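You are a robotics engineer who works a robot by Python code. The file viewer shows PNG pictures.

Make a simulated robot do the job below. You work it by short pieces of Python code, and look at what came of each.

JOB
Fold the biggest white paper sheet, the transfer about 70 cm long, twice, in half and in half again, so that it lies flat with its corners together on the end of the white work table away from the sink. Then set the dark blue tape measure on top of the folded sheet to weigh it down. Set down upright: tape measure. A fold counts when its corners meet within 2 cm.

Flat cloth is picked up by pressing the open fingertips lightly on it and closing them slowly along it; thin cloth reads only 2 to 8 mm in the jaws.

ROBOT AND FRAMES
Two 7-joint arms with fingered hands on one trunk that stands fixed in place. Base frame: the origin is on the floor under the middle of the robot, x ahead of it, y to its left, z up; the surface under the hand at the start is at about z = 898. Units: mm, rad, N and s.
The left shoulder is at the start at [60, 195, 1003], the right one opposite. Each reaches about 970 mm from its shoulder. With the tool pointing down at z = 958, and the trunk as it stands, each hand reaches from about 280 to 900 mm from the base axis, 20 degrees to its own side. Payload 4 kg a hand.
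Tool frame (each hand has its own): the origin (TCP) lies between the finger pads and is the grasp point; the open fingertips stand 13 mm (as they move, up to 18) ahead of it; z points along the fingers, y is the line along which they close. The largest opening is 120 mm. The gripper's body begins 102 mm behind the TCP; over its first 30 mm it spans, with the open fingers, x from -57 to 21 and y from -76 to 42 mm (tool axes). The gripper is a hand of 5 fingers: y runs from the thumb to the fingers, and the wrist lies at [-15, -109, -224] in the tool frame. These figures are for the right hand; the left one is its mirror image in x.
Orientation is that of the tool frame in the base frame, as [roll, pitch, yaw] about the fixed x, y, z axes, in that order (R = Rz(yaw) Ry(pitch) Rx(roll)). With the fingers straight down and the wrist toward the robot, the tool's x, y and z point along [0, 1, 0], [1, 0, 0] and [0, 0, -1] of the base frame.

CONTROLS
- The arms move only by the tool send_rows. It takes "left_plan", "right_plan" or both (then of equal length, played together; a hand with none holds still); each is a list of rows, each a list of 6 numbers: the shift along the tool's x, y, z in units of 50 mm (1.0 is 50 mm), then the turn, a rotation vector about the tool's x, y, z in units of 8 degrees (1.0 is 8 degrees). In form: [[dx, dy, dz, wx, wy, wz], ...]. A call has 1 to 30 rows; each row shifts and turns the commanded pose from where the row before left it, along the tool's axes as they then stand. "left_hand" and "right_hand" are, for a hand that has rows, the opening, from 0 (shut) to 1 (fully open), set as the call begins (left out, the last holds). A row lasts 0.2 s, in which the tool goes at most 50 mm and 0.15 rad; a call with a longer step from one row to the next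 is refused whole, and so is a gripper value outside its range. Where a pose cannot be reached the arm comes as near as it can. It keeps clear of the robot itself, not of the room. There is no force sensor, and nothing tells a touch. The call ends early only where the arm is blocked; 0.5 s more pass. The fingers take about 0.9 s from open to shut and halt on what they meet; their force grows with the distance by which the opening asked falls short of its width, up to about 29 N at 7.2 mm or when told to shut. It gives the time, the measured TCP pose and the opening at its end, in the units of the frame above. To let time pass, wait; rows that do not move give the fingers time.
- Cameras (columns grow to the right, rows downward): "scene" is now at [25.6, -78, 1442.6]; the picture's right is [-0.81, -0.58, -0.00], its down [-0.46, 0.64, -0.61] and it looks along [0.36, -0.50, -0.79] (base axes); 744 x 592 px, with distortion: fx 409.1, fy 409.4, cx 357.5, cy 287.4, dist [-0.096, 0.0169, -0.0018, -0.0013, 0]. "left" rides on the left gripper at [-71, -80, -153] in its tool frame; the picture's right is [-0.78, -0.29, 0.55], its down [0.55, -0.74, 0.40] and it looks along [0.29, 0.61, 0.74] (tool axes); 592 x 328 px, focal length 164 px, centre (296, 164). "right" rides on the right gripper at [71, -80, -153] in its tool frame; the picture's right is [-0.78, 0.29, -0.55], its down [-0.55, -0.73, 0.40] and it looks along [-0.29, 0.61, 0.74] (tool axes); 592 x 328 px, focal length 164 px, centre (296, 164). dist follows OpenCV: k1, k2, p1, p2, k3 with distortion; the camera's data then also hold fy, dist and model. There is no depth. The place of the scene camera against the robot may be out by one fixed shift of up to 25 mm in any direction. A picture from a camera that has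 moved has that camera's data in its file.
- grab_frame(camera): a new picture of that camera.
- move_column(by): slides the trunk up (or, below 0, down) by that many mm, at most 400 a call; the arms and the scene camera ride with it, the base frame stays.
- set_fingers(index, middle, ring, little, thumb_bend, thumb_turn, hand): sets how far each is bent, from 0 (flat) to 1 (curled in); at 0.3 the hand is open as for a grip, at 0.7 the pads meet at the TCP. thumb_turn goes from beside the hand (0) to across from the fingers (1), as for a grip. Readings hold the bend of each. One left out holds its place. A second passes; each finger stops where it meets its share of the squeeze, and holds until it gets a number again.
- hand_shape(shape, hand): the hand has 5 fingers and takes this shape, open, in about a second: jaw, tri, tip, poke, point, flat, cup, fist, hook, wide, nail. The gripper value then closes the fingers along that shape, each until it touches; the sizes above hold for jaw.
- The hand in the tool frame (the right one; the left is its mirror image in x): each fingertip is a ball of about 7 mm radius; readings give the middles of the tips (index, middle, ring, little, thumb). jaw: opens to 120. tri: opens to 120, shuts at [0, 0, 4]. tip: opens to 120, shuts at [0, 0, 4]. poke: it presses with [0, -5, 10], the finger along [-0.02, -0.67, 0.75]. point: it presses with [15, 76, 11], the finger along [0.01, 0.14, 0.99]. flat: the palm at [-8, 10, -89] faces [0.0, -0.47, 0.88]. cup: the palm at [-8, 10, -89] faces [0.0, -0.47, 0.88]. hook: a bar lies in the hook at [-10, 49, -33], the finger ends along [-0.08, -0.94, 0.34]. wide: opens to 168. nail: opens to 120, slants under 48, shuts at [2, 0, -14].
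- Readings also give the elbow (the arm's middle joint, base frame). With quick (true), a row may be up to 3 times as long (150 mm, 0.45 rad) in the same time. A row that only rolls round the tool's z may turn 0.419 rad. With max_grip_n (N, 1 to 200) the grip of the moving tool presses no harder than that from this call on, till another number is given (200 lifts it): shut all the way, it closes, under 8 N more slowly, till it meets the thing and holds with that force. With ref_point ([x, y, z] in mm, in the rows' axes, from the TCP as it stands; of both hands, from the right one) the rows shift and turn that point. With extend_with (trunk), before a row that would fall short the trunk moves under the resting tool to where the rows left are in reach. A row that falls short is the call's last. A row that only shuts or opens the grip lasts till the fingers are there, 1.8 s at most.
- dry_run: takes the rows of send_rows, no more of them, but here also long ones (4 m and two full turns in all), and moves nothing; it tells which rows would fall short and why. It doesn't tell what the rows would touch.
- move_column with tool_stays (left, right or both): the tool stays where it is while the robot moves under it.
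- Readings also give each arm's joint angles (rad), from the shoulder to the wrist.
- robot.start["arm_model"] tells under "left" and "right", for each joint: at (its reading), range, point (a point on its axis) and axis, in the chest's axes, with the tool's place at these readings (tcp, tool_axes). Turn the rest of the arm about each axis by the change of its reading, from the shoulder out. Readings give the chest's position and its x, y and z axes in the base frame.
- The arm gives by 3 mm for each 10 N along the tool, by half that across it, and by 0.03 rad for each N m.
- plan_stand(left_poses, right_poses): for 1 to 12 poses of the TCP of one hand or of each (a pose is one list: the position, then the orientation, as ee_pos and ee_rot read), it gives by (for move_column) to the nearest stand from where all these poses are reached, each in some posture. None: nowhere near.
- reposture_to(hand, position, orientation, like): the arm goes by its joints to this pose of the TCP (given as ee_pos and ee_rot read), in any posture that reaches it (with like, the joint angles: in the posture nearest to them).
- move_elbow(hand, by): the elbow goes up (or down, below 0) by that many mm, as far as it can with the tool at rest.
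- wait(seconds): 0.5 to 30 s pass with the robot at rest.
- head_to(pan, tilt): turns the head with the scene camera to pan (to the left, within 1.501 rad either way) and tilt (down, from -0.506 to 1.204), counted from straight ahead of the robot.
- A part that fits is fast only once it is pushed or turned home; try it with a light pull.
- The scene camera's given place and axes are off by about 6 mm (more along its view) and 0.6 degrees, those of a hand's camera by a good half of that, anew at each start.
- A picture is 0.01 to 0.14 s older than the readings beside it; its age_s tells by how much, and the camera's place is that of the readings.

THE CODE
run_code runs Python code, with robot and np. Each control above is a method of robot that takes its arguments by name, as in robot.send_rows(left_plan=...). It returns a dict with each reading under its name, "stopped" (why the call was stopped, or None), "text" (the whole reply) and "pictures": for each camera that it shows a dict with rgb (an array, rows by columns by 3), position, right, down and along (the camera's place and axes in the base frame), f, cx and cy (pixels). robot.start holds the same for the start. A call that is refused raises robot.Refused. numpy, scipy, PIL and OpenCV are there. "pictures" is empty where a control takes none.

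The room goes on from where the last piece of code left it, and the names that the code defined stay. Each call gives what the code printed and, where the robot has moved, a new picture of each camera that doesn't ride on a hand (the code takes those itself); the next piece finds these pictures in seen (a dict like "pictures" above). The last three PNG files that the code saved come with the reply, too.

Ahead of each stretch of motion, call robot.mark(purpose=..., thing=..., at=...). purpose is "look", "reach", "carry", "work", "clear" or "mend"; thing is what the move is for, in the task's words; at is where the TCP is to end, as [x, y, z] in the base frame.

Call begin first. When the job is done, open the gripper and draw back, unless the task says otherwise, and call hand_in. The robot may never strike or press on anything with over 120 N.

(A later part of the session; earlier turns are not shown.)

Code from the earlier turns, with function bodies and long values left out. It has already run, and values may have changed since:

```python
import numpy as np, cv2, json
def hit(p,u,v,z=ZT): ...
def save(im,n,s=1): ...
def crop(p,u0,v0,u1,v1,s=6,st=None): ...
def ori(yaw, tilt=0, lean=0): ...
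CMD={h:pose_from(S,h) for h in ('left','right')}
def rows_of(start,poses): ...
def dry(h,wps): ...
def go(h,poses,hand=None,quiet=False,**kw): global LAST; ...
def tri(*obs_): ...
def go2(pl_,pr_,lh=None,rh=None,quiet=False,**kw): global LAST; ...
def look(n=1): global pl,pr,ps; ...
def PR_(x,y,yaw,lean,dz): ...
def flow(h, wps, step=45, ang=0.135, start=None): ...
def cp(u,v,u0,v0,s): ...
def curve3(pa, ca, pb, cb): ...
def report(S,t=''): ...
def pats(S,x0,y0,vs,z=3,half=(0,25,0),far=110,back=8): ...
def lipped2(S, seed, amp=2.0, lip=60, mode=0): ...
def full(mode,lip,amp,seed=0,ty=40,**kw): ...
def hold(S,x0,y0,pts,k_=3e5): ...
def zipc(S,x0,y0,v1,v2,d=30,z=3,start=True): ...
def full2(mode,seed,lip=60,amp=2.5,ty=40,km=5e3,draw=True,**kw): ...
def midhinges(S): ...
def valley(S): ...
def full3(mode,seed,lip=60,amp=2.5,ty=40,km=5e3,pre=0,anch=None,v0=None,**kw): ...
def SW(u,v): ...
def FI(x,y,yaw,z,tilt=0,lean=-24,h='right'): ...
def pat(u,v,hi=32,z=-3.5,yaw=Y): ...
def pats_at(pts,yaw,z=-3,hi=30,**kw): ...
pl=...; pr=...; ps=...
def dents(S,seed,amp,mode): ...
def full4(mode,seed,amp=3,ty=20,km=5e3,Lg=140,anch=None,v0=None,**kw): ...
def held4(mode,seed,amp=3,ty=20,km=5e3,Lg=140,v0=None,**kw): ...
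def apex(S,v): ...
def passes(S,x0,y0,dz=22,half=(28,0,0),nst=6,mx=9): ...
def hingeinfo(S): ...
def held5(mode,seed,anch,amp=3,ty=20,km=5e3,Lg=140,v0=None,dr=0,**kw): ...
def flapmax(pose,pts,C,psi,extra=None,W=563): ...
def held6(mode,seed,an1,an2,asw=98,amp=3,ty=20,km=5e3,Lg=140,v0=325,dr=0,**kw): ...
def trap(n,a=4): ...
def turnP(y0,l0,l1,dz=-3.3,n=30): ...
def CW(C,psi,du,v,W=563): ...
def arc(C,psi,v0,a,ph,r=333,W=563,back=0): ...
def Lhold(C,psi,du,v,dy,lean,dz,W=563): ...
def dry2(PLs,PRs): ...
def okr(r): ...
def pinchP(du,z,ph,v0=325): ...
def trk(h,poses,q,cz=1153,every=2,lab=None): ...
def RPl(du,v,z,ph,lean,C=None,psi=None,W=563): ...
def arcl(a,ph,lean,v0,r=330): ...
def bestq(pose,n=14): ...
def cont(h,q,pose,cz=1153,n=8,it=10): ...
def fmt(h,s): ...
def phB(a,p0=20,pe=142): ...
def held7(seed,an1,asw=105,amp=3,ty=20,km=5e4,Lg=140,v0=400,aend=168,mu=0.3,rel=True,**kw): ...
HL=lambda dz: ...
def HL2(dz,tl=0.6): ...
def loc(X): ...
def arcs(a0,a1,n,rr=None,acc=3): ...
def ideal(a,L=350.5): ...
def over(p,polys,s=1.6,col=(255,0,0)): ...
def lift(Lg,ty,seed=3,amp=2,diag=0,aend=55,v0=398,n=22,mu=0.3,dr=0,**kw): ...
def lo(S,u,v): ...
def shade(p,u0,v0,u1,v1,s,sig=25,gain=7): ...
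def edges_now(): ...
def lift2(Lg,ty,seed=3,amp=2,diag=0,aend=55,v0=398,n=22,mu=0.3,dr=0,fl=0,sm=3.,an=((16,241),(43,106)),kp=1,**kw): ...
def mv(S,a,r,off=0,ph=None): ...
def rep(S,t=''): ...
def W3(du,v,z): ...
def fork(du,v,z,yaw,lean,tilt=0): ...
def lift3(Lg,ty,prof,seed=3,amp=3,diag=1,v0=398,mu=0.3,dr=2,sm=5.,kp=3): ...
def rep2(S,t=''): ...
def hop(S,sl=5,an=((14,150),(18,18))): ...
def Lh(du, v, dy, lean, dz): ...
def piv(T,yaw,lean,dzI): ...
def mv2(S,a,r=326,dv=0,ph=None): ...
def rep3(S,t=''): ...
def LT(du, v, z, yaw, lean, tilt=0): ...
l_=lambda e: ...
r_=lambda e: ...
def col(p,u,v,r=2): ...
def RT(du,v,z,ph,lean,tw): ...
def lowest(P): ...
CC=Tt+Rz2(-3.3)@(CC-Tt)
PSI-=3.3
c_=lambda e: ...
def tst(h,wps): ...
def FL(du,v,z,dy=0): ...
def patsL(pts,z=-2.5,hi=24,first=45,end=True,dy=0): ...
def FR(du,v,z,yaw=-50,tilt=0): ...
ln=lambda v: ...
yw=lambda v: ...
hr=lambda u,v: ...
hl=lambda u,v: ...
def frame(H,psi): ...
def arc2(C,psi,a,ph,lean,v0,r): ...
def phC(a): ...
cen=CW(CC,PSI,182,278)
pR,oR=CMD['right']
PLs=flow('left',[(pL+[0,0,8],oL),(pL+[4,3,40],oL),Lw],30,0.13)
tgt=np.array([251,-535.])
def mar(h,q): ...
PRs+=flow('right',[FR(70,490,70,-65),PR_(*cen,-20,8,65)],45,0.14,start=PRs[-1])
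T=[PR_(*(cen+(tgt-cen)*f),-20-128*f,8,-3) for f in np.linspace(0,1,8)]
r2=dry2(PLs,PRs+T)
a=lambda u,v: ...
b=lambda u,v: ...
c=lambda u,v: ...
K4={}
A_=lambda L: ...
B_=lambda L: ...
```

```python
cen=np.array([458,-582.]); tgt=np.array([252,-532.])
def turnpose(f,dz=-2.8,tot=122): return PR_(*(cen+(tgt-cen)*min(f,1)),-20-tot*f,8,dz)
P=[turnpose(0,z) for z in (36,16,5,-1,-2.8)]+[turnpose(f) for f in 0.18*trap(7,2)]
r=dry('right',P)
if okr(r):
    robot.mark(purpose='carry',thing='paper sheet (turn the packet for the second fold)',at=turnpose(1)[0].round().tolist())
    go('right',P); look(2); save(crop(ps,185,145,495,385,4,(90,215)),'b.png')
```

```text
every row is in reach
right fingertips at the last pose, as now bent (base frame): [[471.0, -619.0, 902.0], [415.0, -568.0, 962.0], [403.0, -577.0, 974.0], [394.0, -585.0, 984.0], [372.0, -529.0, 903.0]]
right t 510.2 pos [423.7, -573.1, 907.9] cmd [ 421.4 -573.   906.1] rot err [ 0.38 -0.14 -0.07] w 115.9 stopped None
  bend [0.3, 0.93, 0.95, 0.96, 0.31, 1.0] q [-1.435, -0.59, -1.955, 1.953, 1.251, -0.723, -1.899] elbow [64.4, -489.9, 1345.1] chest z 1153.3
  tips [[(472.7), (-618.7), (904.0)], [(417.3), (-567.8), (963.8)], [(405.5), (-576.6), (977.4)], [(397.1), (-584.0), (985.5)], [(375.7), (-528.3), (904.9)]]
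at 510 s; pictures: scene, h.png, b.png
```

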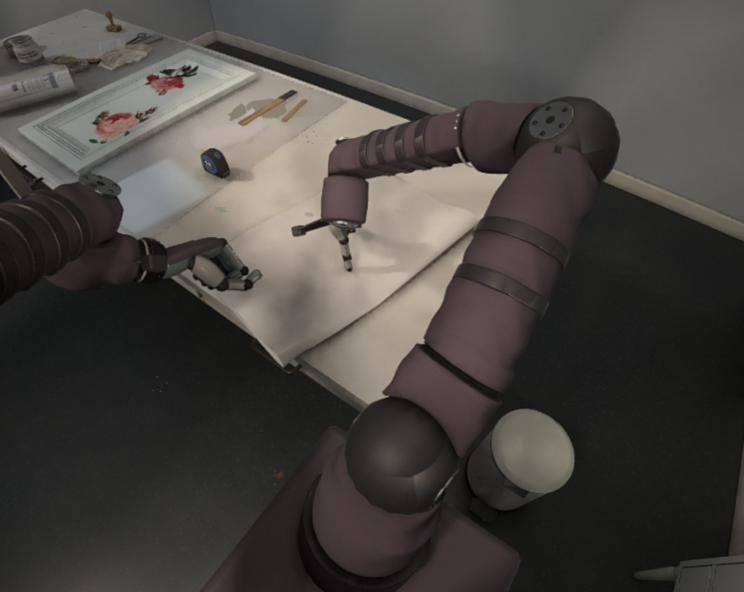

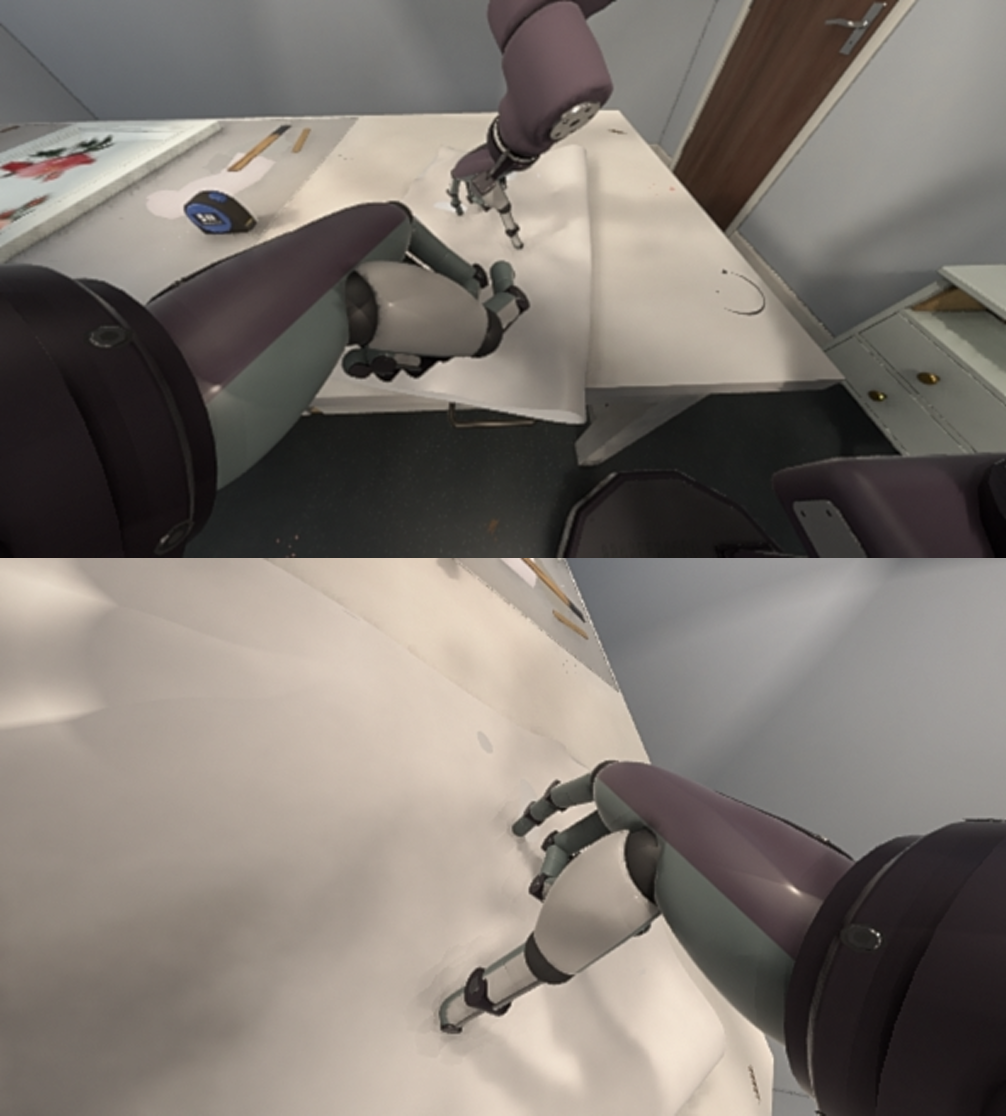

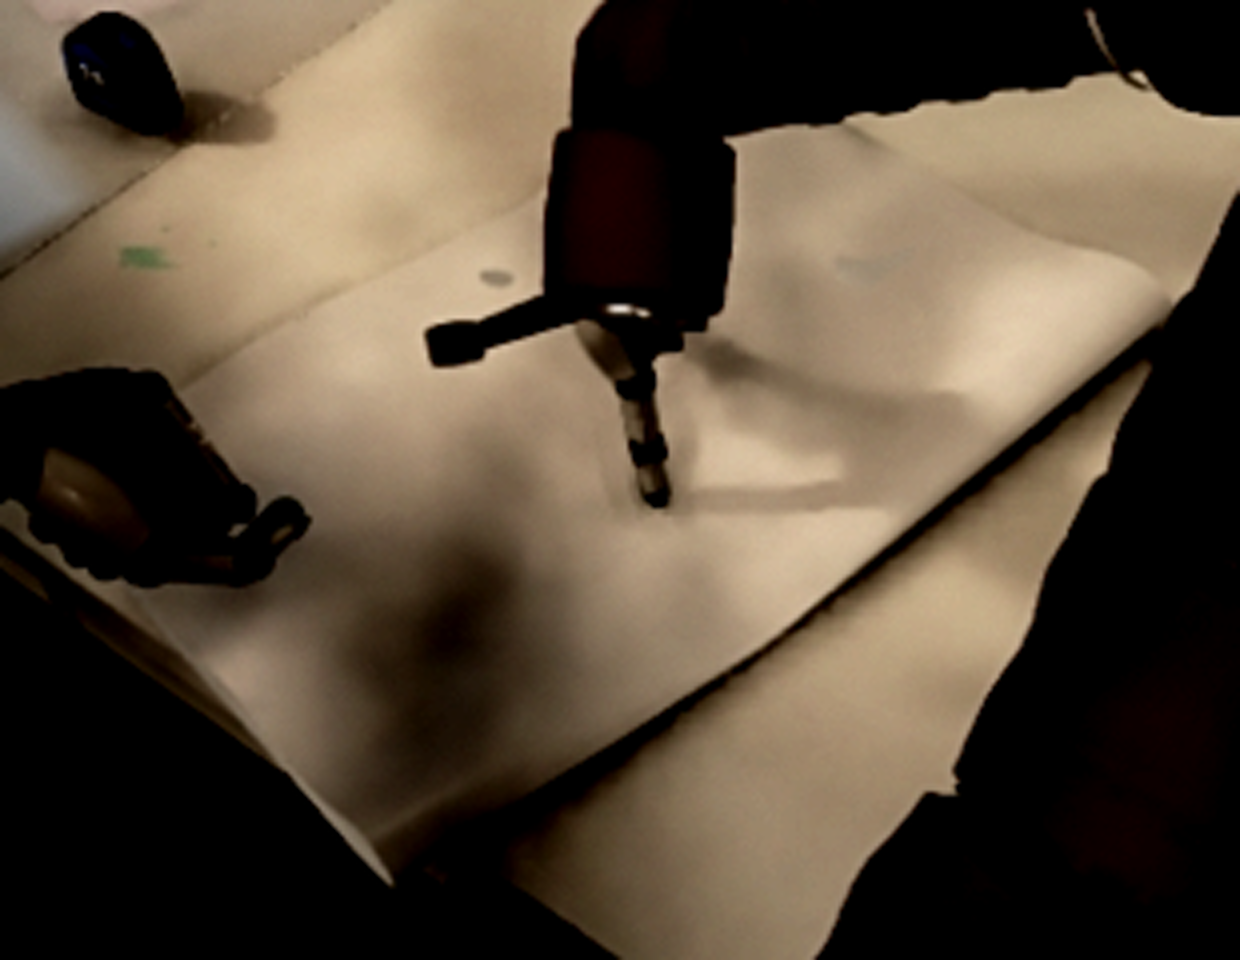

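```python
b=lambda u,v:cp(u,v,185,145,4)
N_=hit(ps,*b(393,885),903); F_=hit(ps,*b(1172,305),903); d=N_-F_; print(N_,F_,np.degrees(np.arctan2(d[1],d[0])))
P=[turnpose(f) for f in 0.18+0.52*trap(17,3)]
r=dry('right',P)
if okr(r):
    go('right',P); look(2); save(crop(ps,215,165,555,405,4,(90,215)),'b.png')
```

```text
[ 331.2525 -270.5034  903.    ] [ 208.3722 -831.8732  903.    ] 77.65305994471072
every row is in reach
right fingertips at the last pose, as now bent (base frame): [[295.0, -612.0, 903.0], [316.0, -540.0, 963.0], [303.0, -533.0, 975.0], [293.0, -528.0, 985.0], [333.0, -485.0, 903.0]]
right t 514.1 pos [314.3, -547.6, 909.1] cmd [ 314.  -547.4  906.1] rot err [ 0.27 -0.13 -0.48] w 119.6 stopped None
  bend [0.29, 0.93, 0.95, 0.96, 0.29, 1.0] q [-1.522, -0.574, -2.011, 2.014, 1.487, -1.379, -1.021] elbow [83.4, -486.1, 1353.2] chest z 1151.9
  tips [[(296.2), (-613.0), (905.6)], [(316.1), (-539.4), (965.0)], [(302.9), (-532.8), (978.6)], [(292.5), (-528.7), (986.7)], [(334.5), (-481.5), (907.6)]]
at 514 s; pictures: scene, h.png, b.png
```

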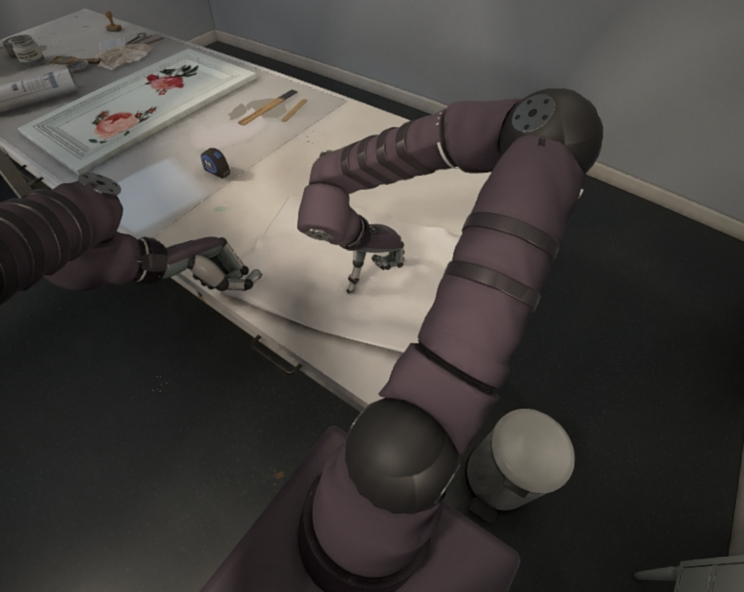

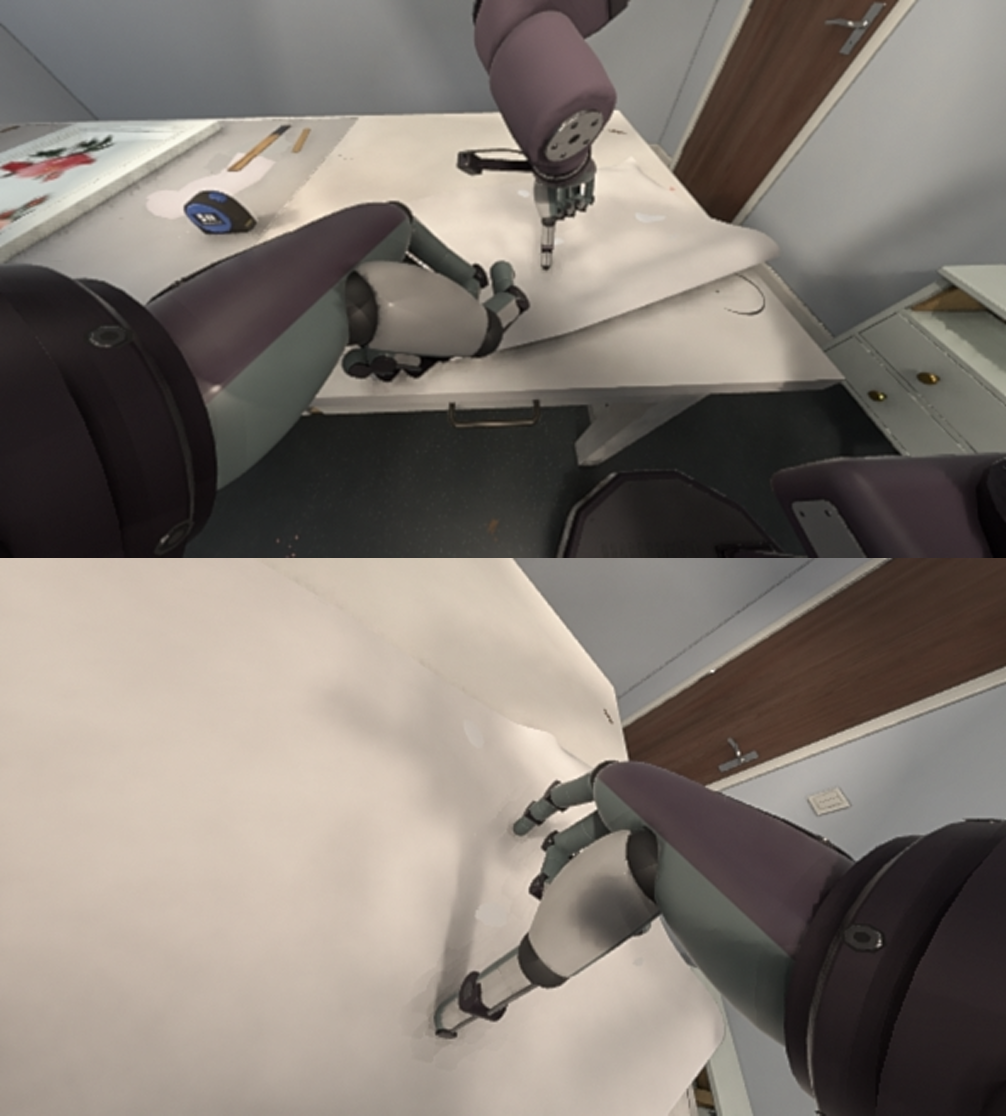

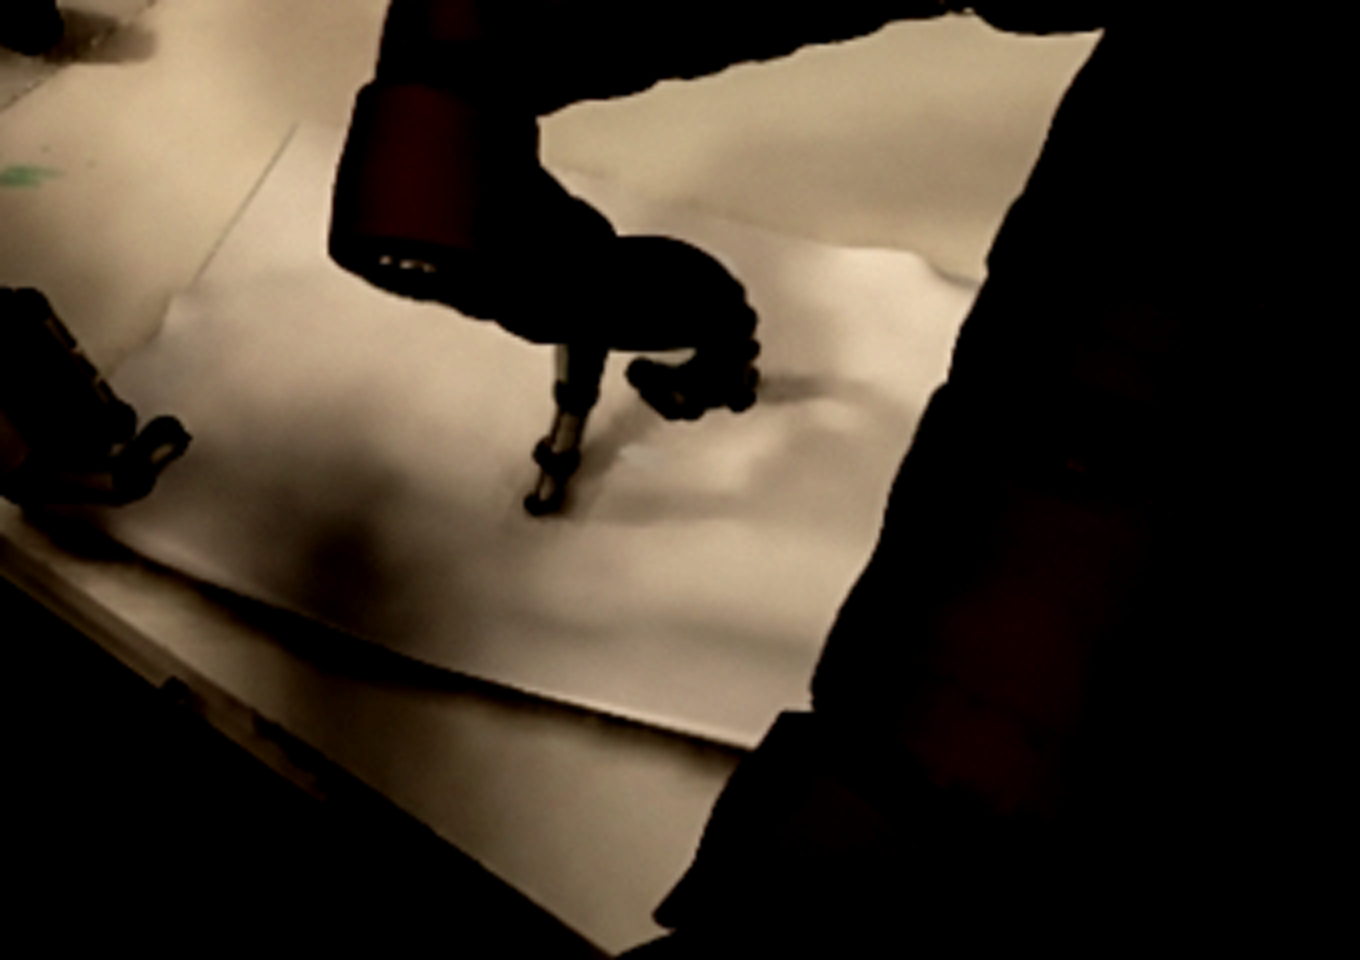

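```python
b=lambda u,v:cp(u,v,215,165,4)
print('A',hit(ps,*b(297,124),901),'edge',hit(ps,*b(195,280),901))
cr=np.array([hit(ps,*b(*u),908) for u in [(120,545),(300,620),(450,672),(600,712),(750,750)]]); print(cr.round())
print('left cam crease',np.array([hit(pl,*hl(*u),908) for u in [(500,352),(600,321),(700,287),(775,260)]]).round())
print('D',hit(pl,*hl(632,157),912),'F',hit(pl,*hl(779,248),915))
print('free edge',np.array([hit(ps,*b(*u),902) for u in [(560,170),(700,210),(840,245),(975,287)]]).round())
save(crop(pl,340,80,470,180,9,(110,235)),'a.png')
```

```text
A [ 635.3023 -631.6127  901.    ] edge [ 591.715  -493.5781  901.    ]
[[ 487. -331.  908.]
 [ 384. -351.  908.]
 [ 307. -371.  908.]
 [ 237. -395.  908.]
 [ 169. -419.  908.]]
left cam crease [[ 409. -344.  908.]
 [ 285. -381.  908.]
 [ 136. -430.  908.]
 [   2. -476.  908.]]
D [ 108.3587 -795.9145  912.    ] F [ -11.135  -494.2538  915.    ]
free edge [[ 475. -694.  902.]
 [ 387. -715.  902.]
 [ 304. -739.  902.]
 [ 223. -756.  902.]]
at 514 s; pictures: a.png
```

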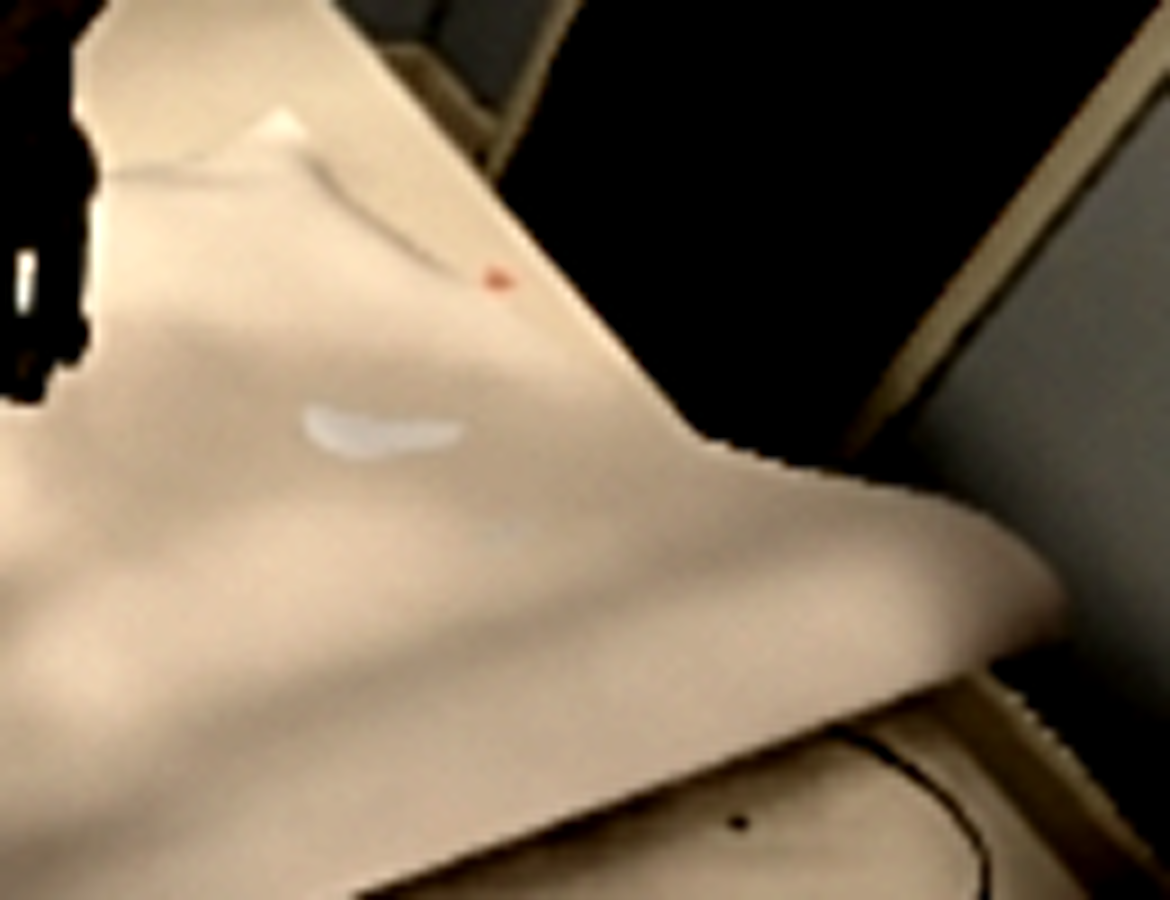

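```python
c0=cen+(tgt-cen)*0.7; c1=np.array([248,-527.]); y0=-20-122*0.7; y1=y0-18.5
P=[PR_(*(c0+(c1-c0)*f),y0+(y1-y0)*f,8,-2.8) for f in trap(8,3)]
r=dry('right',P)
if okr(r):
    go('right',P); look(2); save(crop(ps,215,165,555,405,4,(90,215)),'b.png'); save(crop(pl,340,80,500,220,8,(110,235)),'a.png')
```

```text
every row is in reach
right fingertips at the last pose, as now bent (base frame): [[210.0, -584.0, 904.0], [253.0, -521.0, 963.0], [243.0, -510.0, 975.0], [234.0, -502.0, 985.0], [290.0, -473.0, 903.0]]
right t 516.5 pos [249.1, -527.4, 908.9] cmd [ 248.  -527.4  906.1] rot err [ 0.42  0.15 -0.19] w 113.3 stopped None
  bend [0.3, 0.93, 0.95, 0.96, 0.33, 1.0] q [-1.4, -0.51, -2.002, 2.103, 1.63, -1.403, -0.785] elbow [59.8, -475.6, 1367.9] chest z 1150.9
  tips [[(210.9), (-583.5), (905.3)], [(253.1), (-520.2), (964.8)], [(242.7), (-509.7), (978.3)], [(234.1), (-502.4), (986.4)], [(290.6), (-475.7), (905.9)]]
at 517 s; pictures: scene, h.png, b.png, a.png
```

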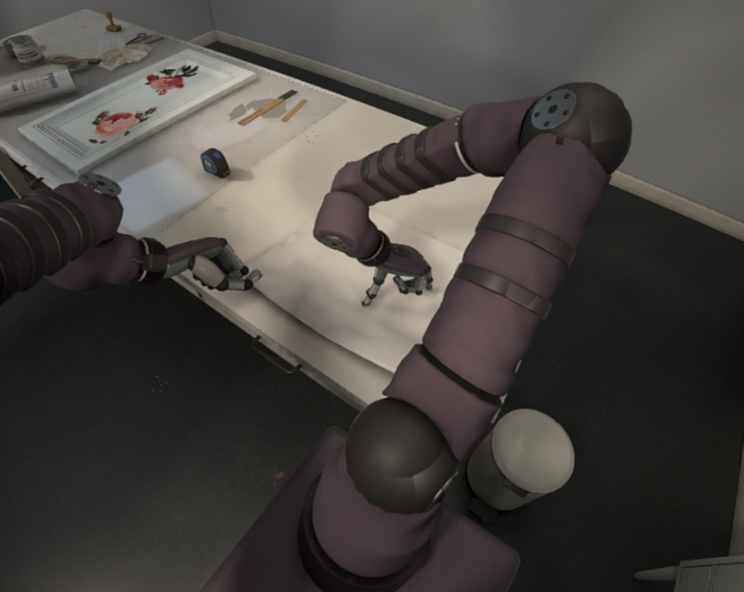

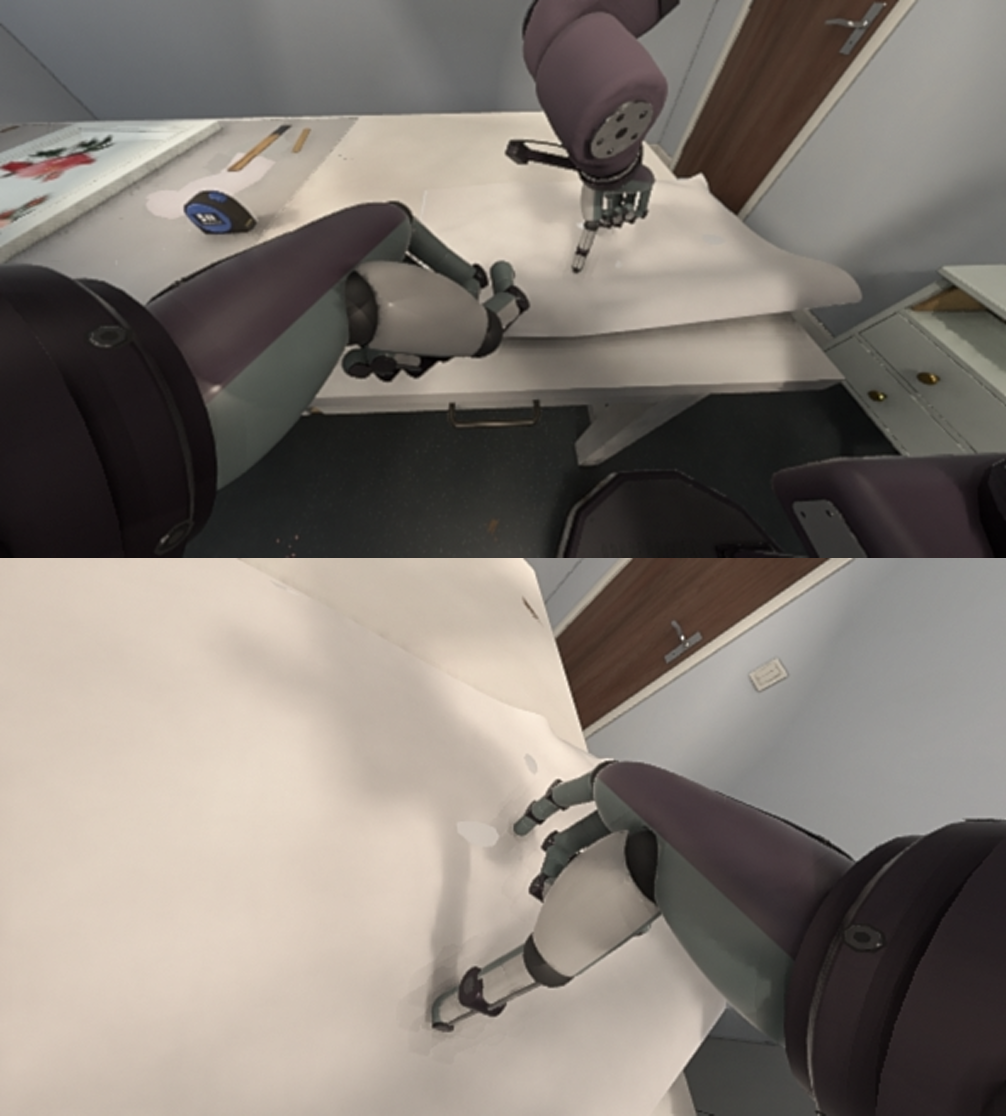

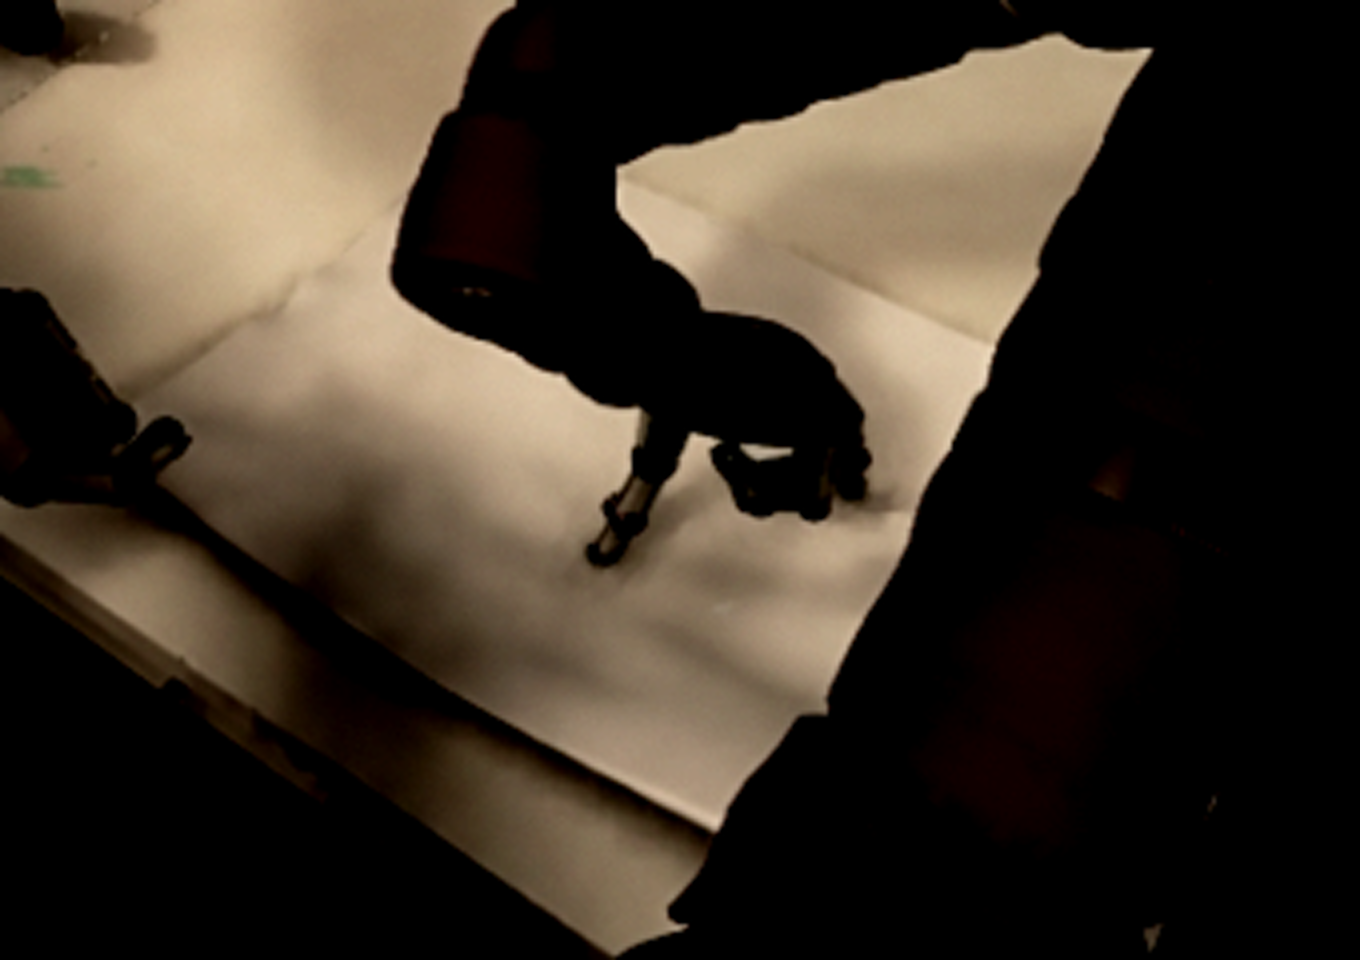

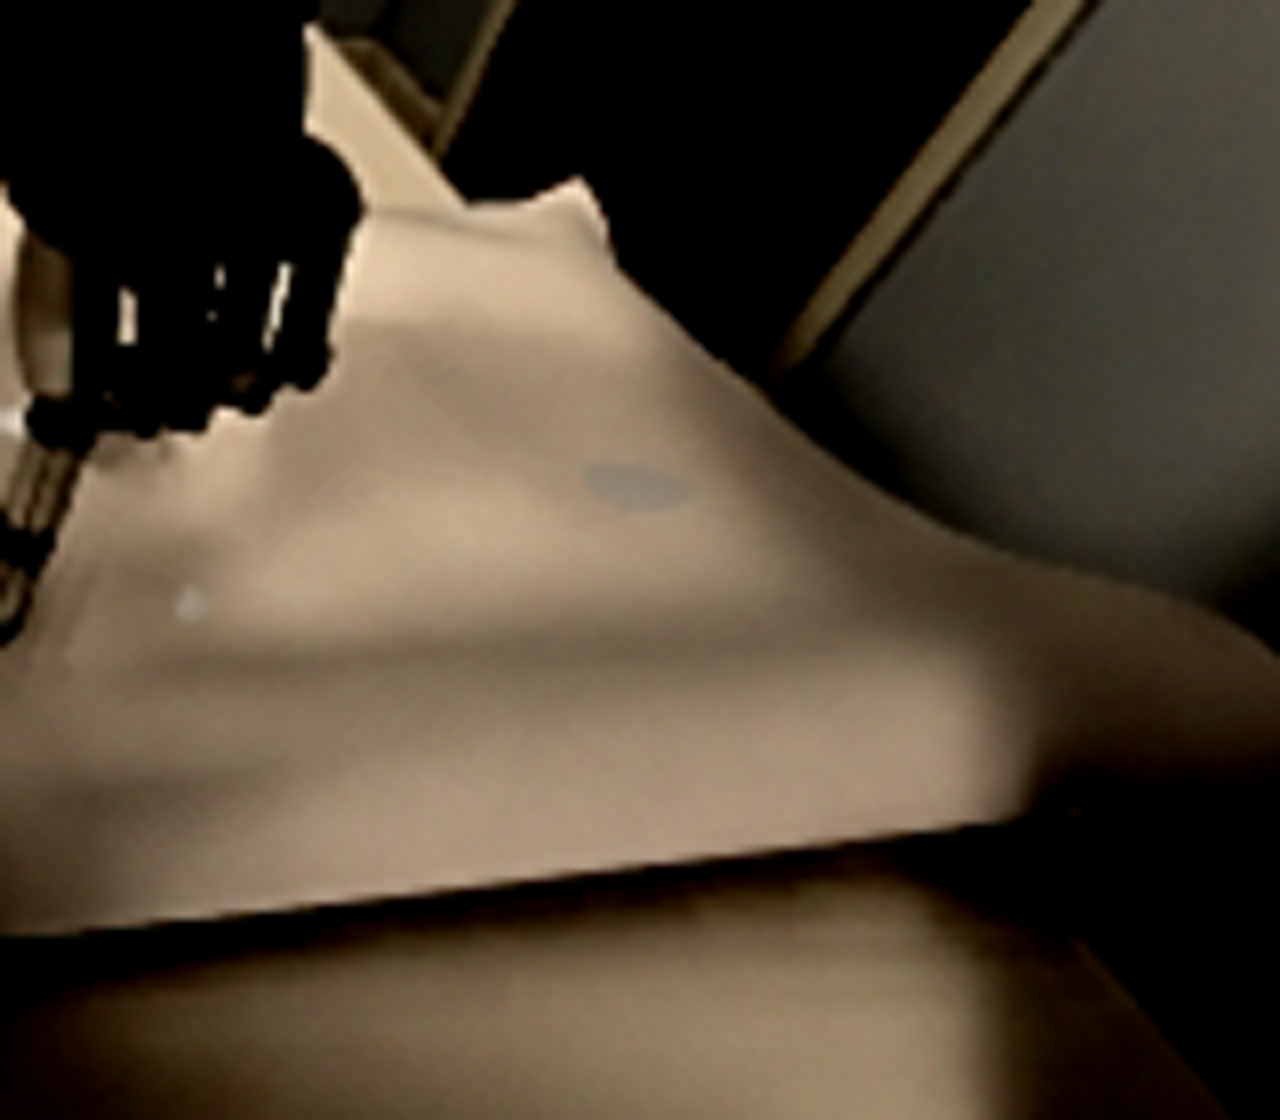

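```python
A2=hit(pl,*hl(425,191),901); print('A',A2)
cr=np.array([hit(ps,*b(*u),908) for u in [(170,495),(300,595),(450,688),(600,770),(715,830)]]); print(cr.round())
print('left cam crease',np.array([hit(pl,*hl(*u),908) for u in [(505,337),(600,333),(700,322),(790,310)]]).round())
print('D',hit(pl,*cp(580,180,340,80,8),915),'F',hit(pl,*hl(860,296),908))
print('free edge',np.array([hit(ps,*b(*u),902) for u in [(625,178),(800,252),(990,342)]]).round())
print('end edge',np.array([hit(ps,*b(*u),901) for u in [(120,395),(240,325),(330,262),(395,205)]]).round())
CC1,PSI1=CC.copy(),PSI
PSI=-1.0; CC=frame((254,-365),PSI)
pR,oR=CMD['right']
pre=RPl(-335,245,25,22,0)
W=[(pR+[0,0,8],oR),(pR+[-6,-4,45],oR),(np.array([140,-580,1010]),ori(-80,12,5)),(np.array([-20,-620,1010]),ori(-30,42,2)),(pre[0]+[-10,0,40],pre[1])]
P=flow('right',W,46,0.14); print(len(P),[round(lowest(q)) for q in P])
print(tst('right',P+[RPl(-260,245,0,15,0)]))
```

```text
A [ 549.8661 -696.077   901.    ]
[[ 490. -369.  908.]
 [ 394. -362.  908.]
 [ 302. -364.  908.]
 [ 220. -371.  908.]
 [ 160. -376.  908.]]
left cam crease [[ 402. -363.  908.]
 [ 289. -365.  908.]
 [ 163. -376.  908.]
 [  41. -389.  908.]]
D [  -1.7789 -712.43    915.    ] F [ -64.7101 -407.7474  908.    ]
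free edge [[ 440. -712.  902.]
 [ 320. -720.  902.]
 [ 196. -723.  902.]]
end edge [[ 565. -406.  901.]
 [ 547. -483.  901.]
 [ 538. -551.  901.]
 [ 538. -611.  901.]]
20 [38, 50, 60, 70, 80, 90, 100, 101, 101, 101, 102, 102, 103, 103, 102, 94, 85, 56, 26, -4]
every row is in reach
at 519 s; pictures: scene
```

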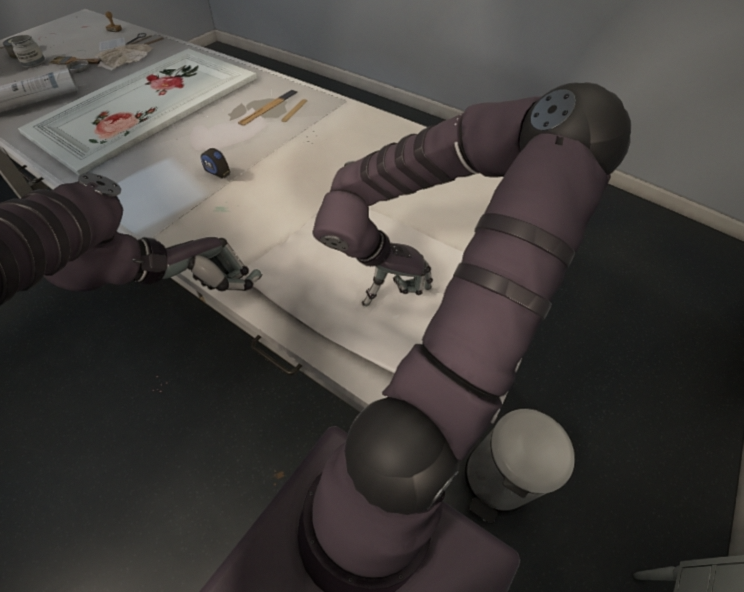

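```python
robot.mark(purpose='reach',thing='paper sheet (overhanging edge, for the second fold)',at=P[-1][0].round().tolist())
P=[(pR+[0,0,7],oR),(pR+[-2,-1,30],oR)]; P2=flow('right',W[2:],46,0.14,start=P[-1])
r=robot.dry_run(right_plan=rows_of(CMD['right'],P+P2)); print(okr(r),len(P2))
if okr(r):
    go('right',P,quiet=True); go('right',P2,hand=0.4)
    LAST=robot.hand_shape(shape='tip',hand='left'); look(3)
```

```text
True 19
right t 526.2 pos [-98.0, -602.3, 969.1] cmd [ -99.3 -603.4  967.6] rot err [ 0.13 -0.04  0.26] w 47.2 stopped None
  bend [0.54, 0.93, 0.95, 0.96, 0.55, 1.0] q [-0.253, -1.388, -1.789, 1.183, 0.48, 1.836, -1.998] elbow [-269.9, -327.3, 1162.5] chest z 1151.8
  tips [[(-81.2), (-602.3), (997.0)], [(-152.2), (-609.0), (983.7)], [(-164.2), (-625.6), (985.0)], [(-170.8), (-638.0), (986.2)], [(-106.8), (-602.4), (937.7)]]
at 527 s; pictures: scene, h.png
```

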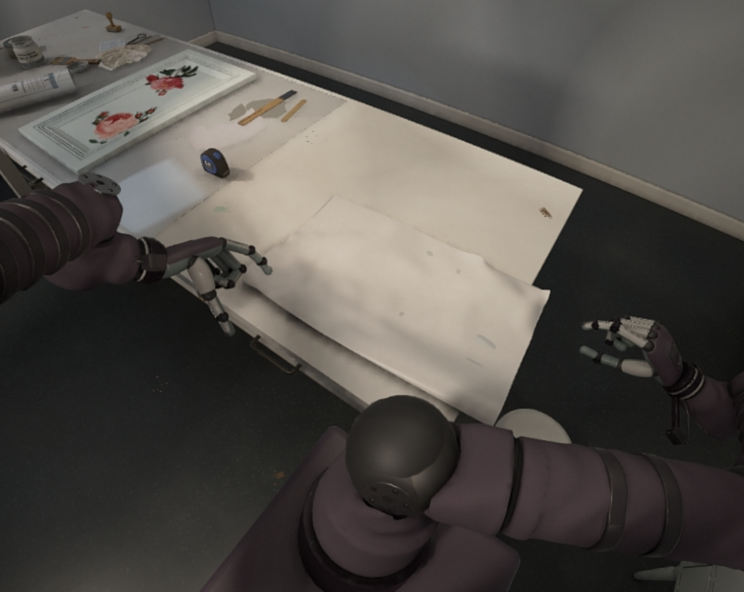

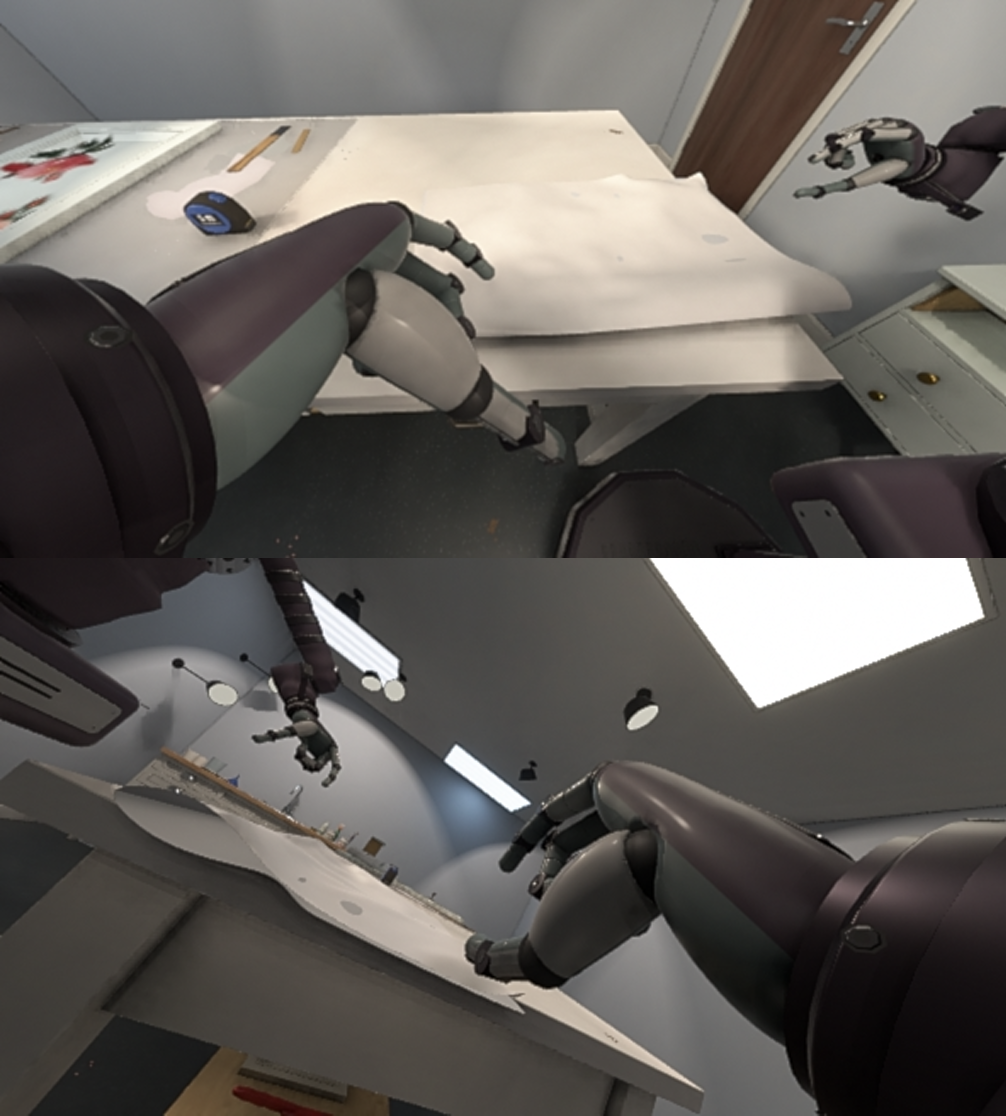

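```python
look(5)
save(crop(ps,225,180,565,430,4.5,(90,215)),'b.png')
save(crop(pr,55,115,335,280,5.5,(40,215)),'a.png')
save(crop(pl,225,90,515,215,5,(110,235)),'c.png')
```

```text
at 527 s; pictures: b.png, a.png, c.png
```

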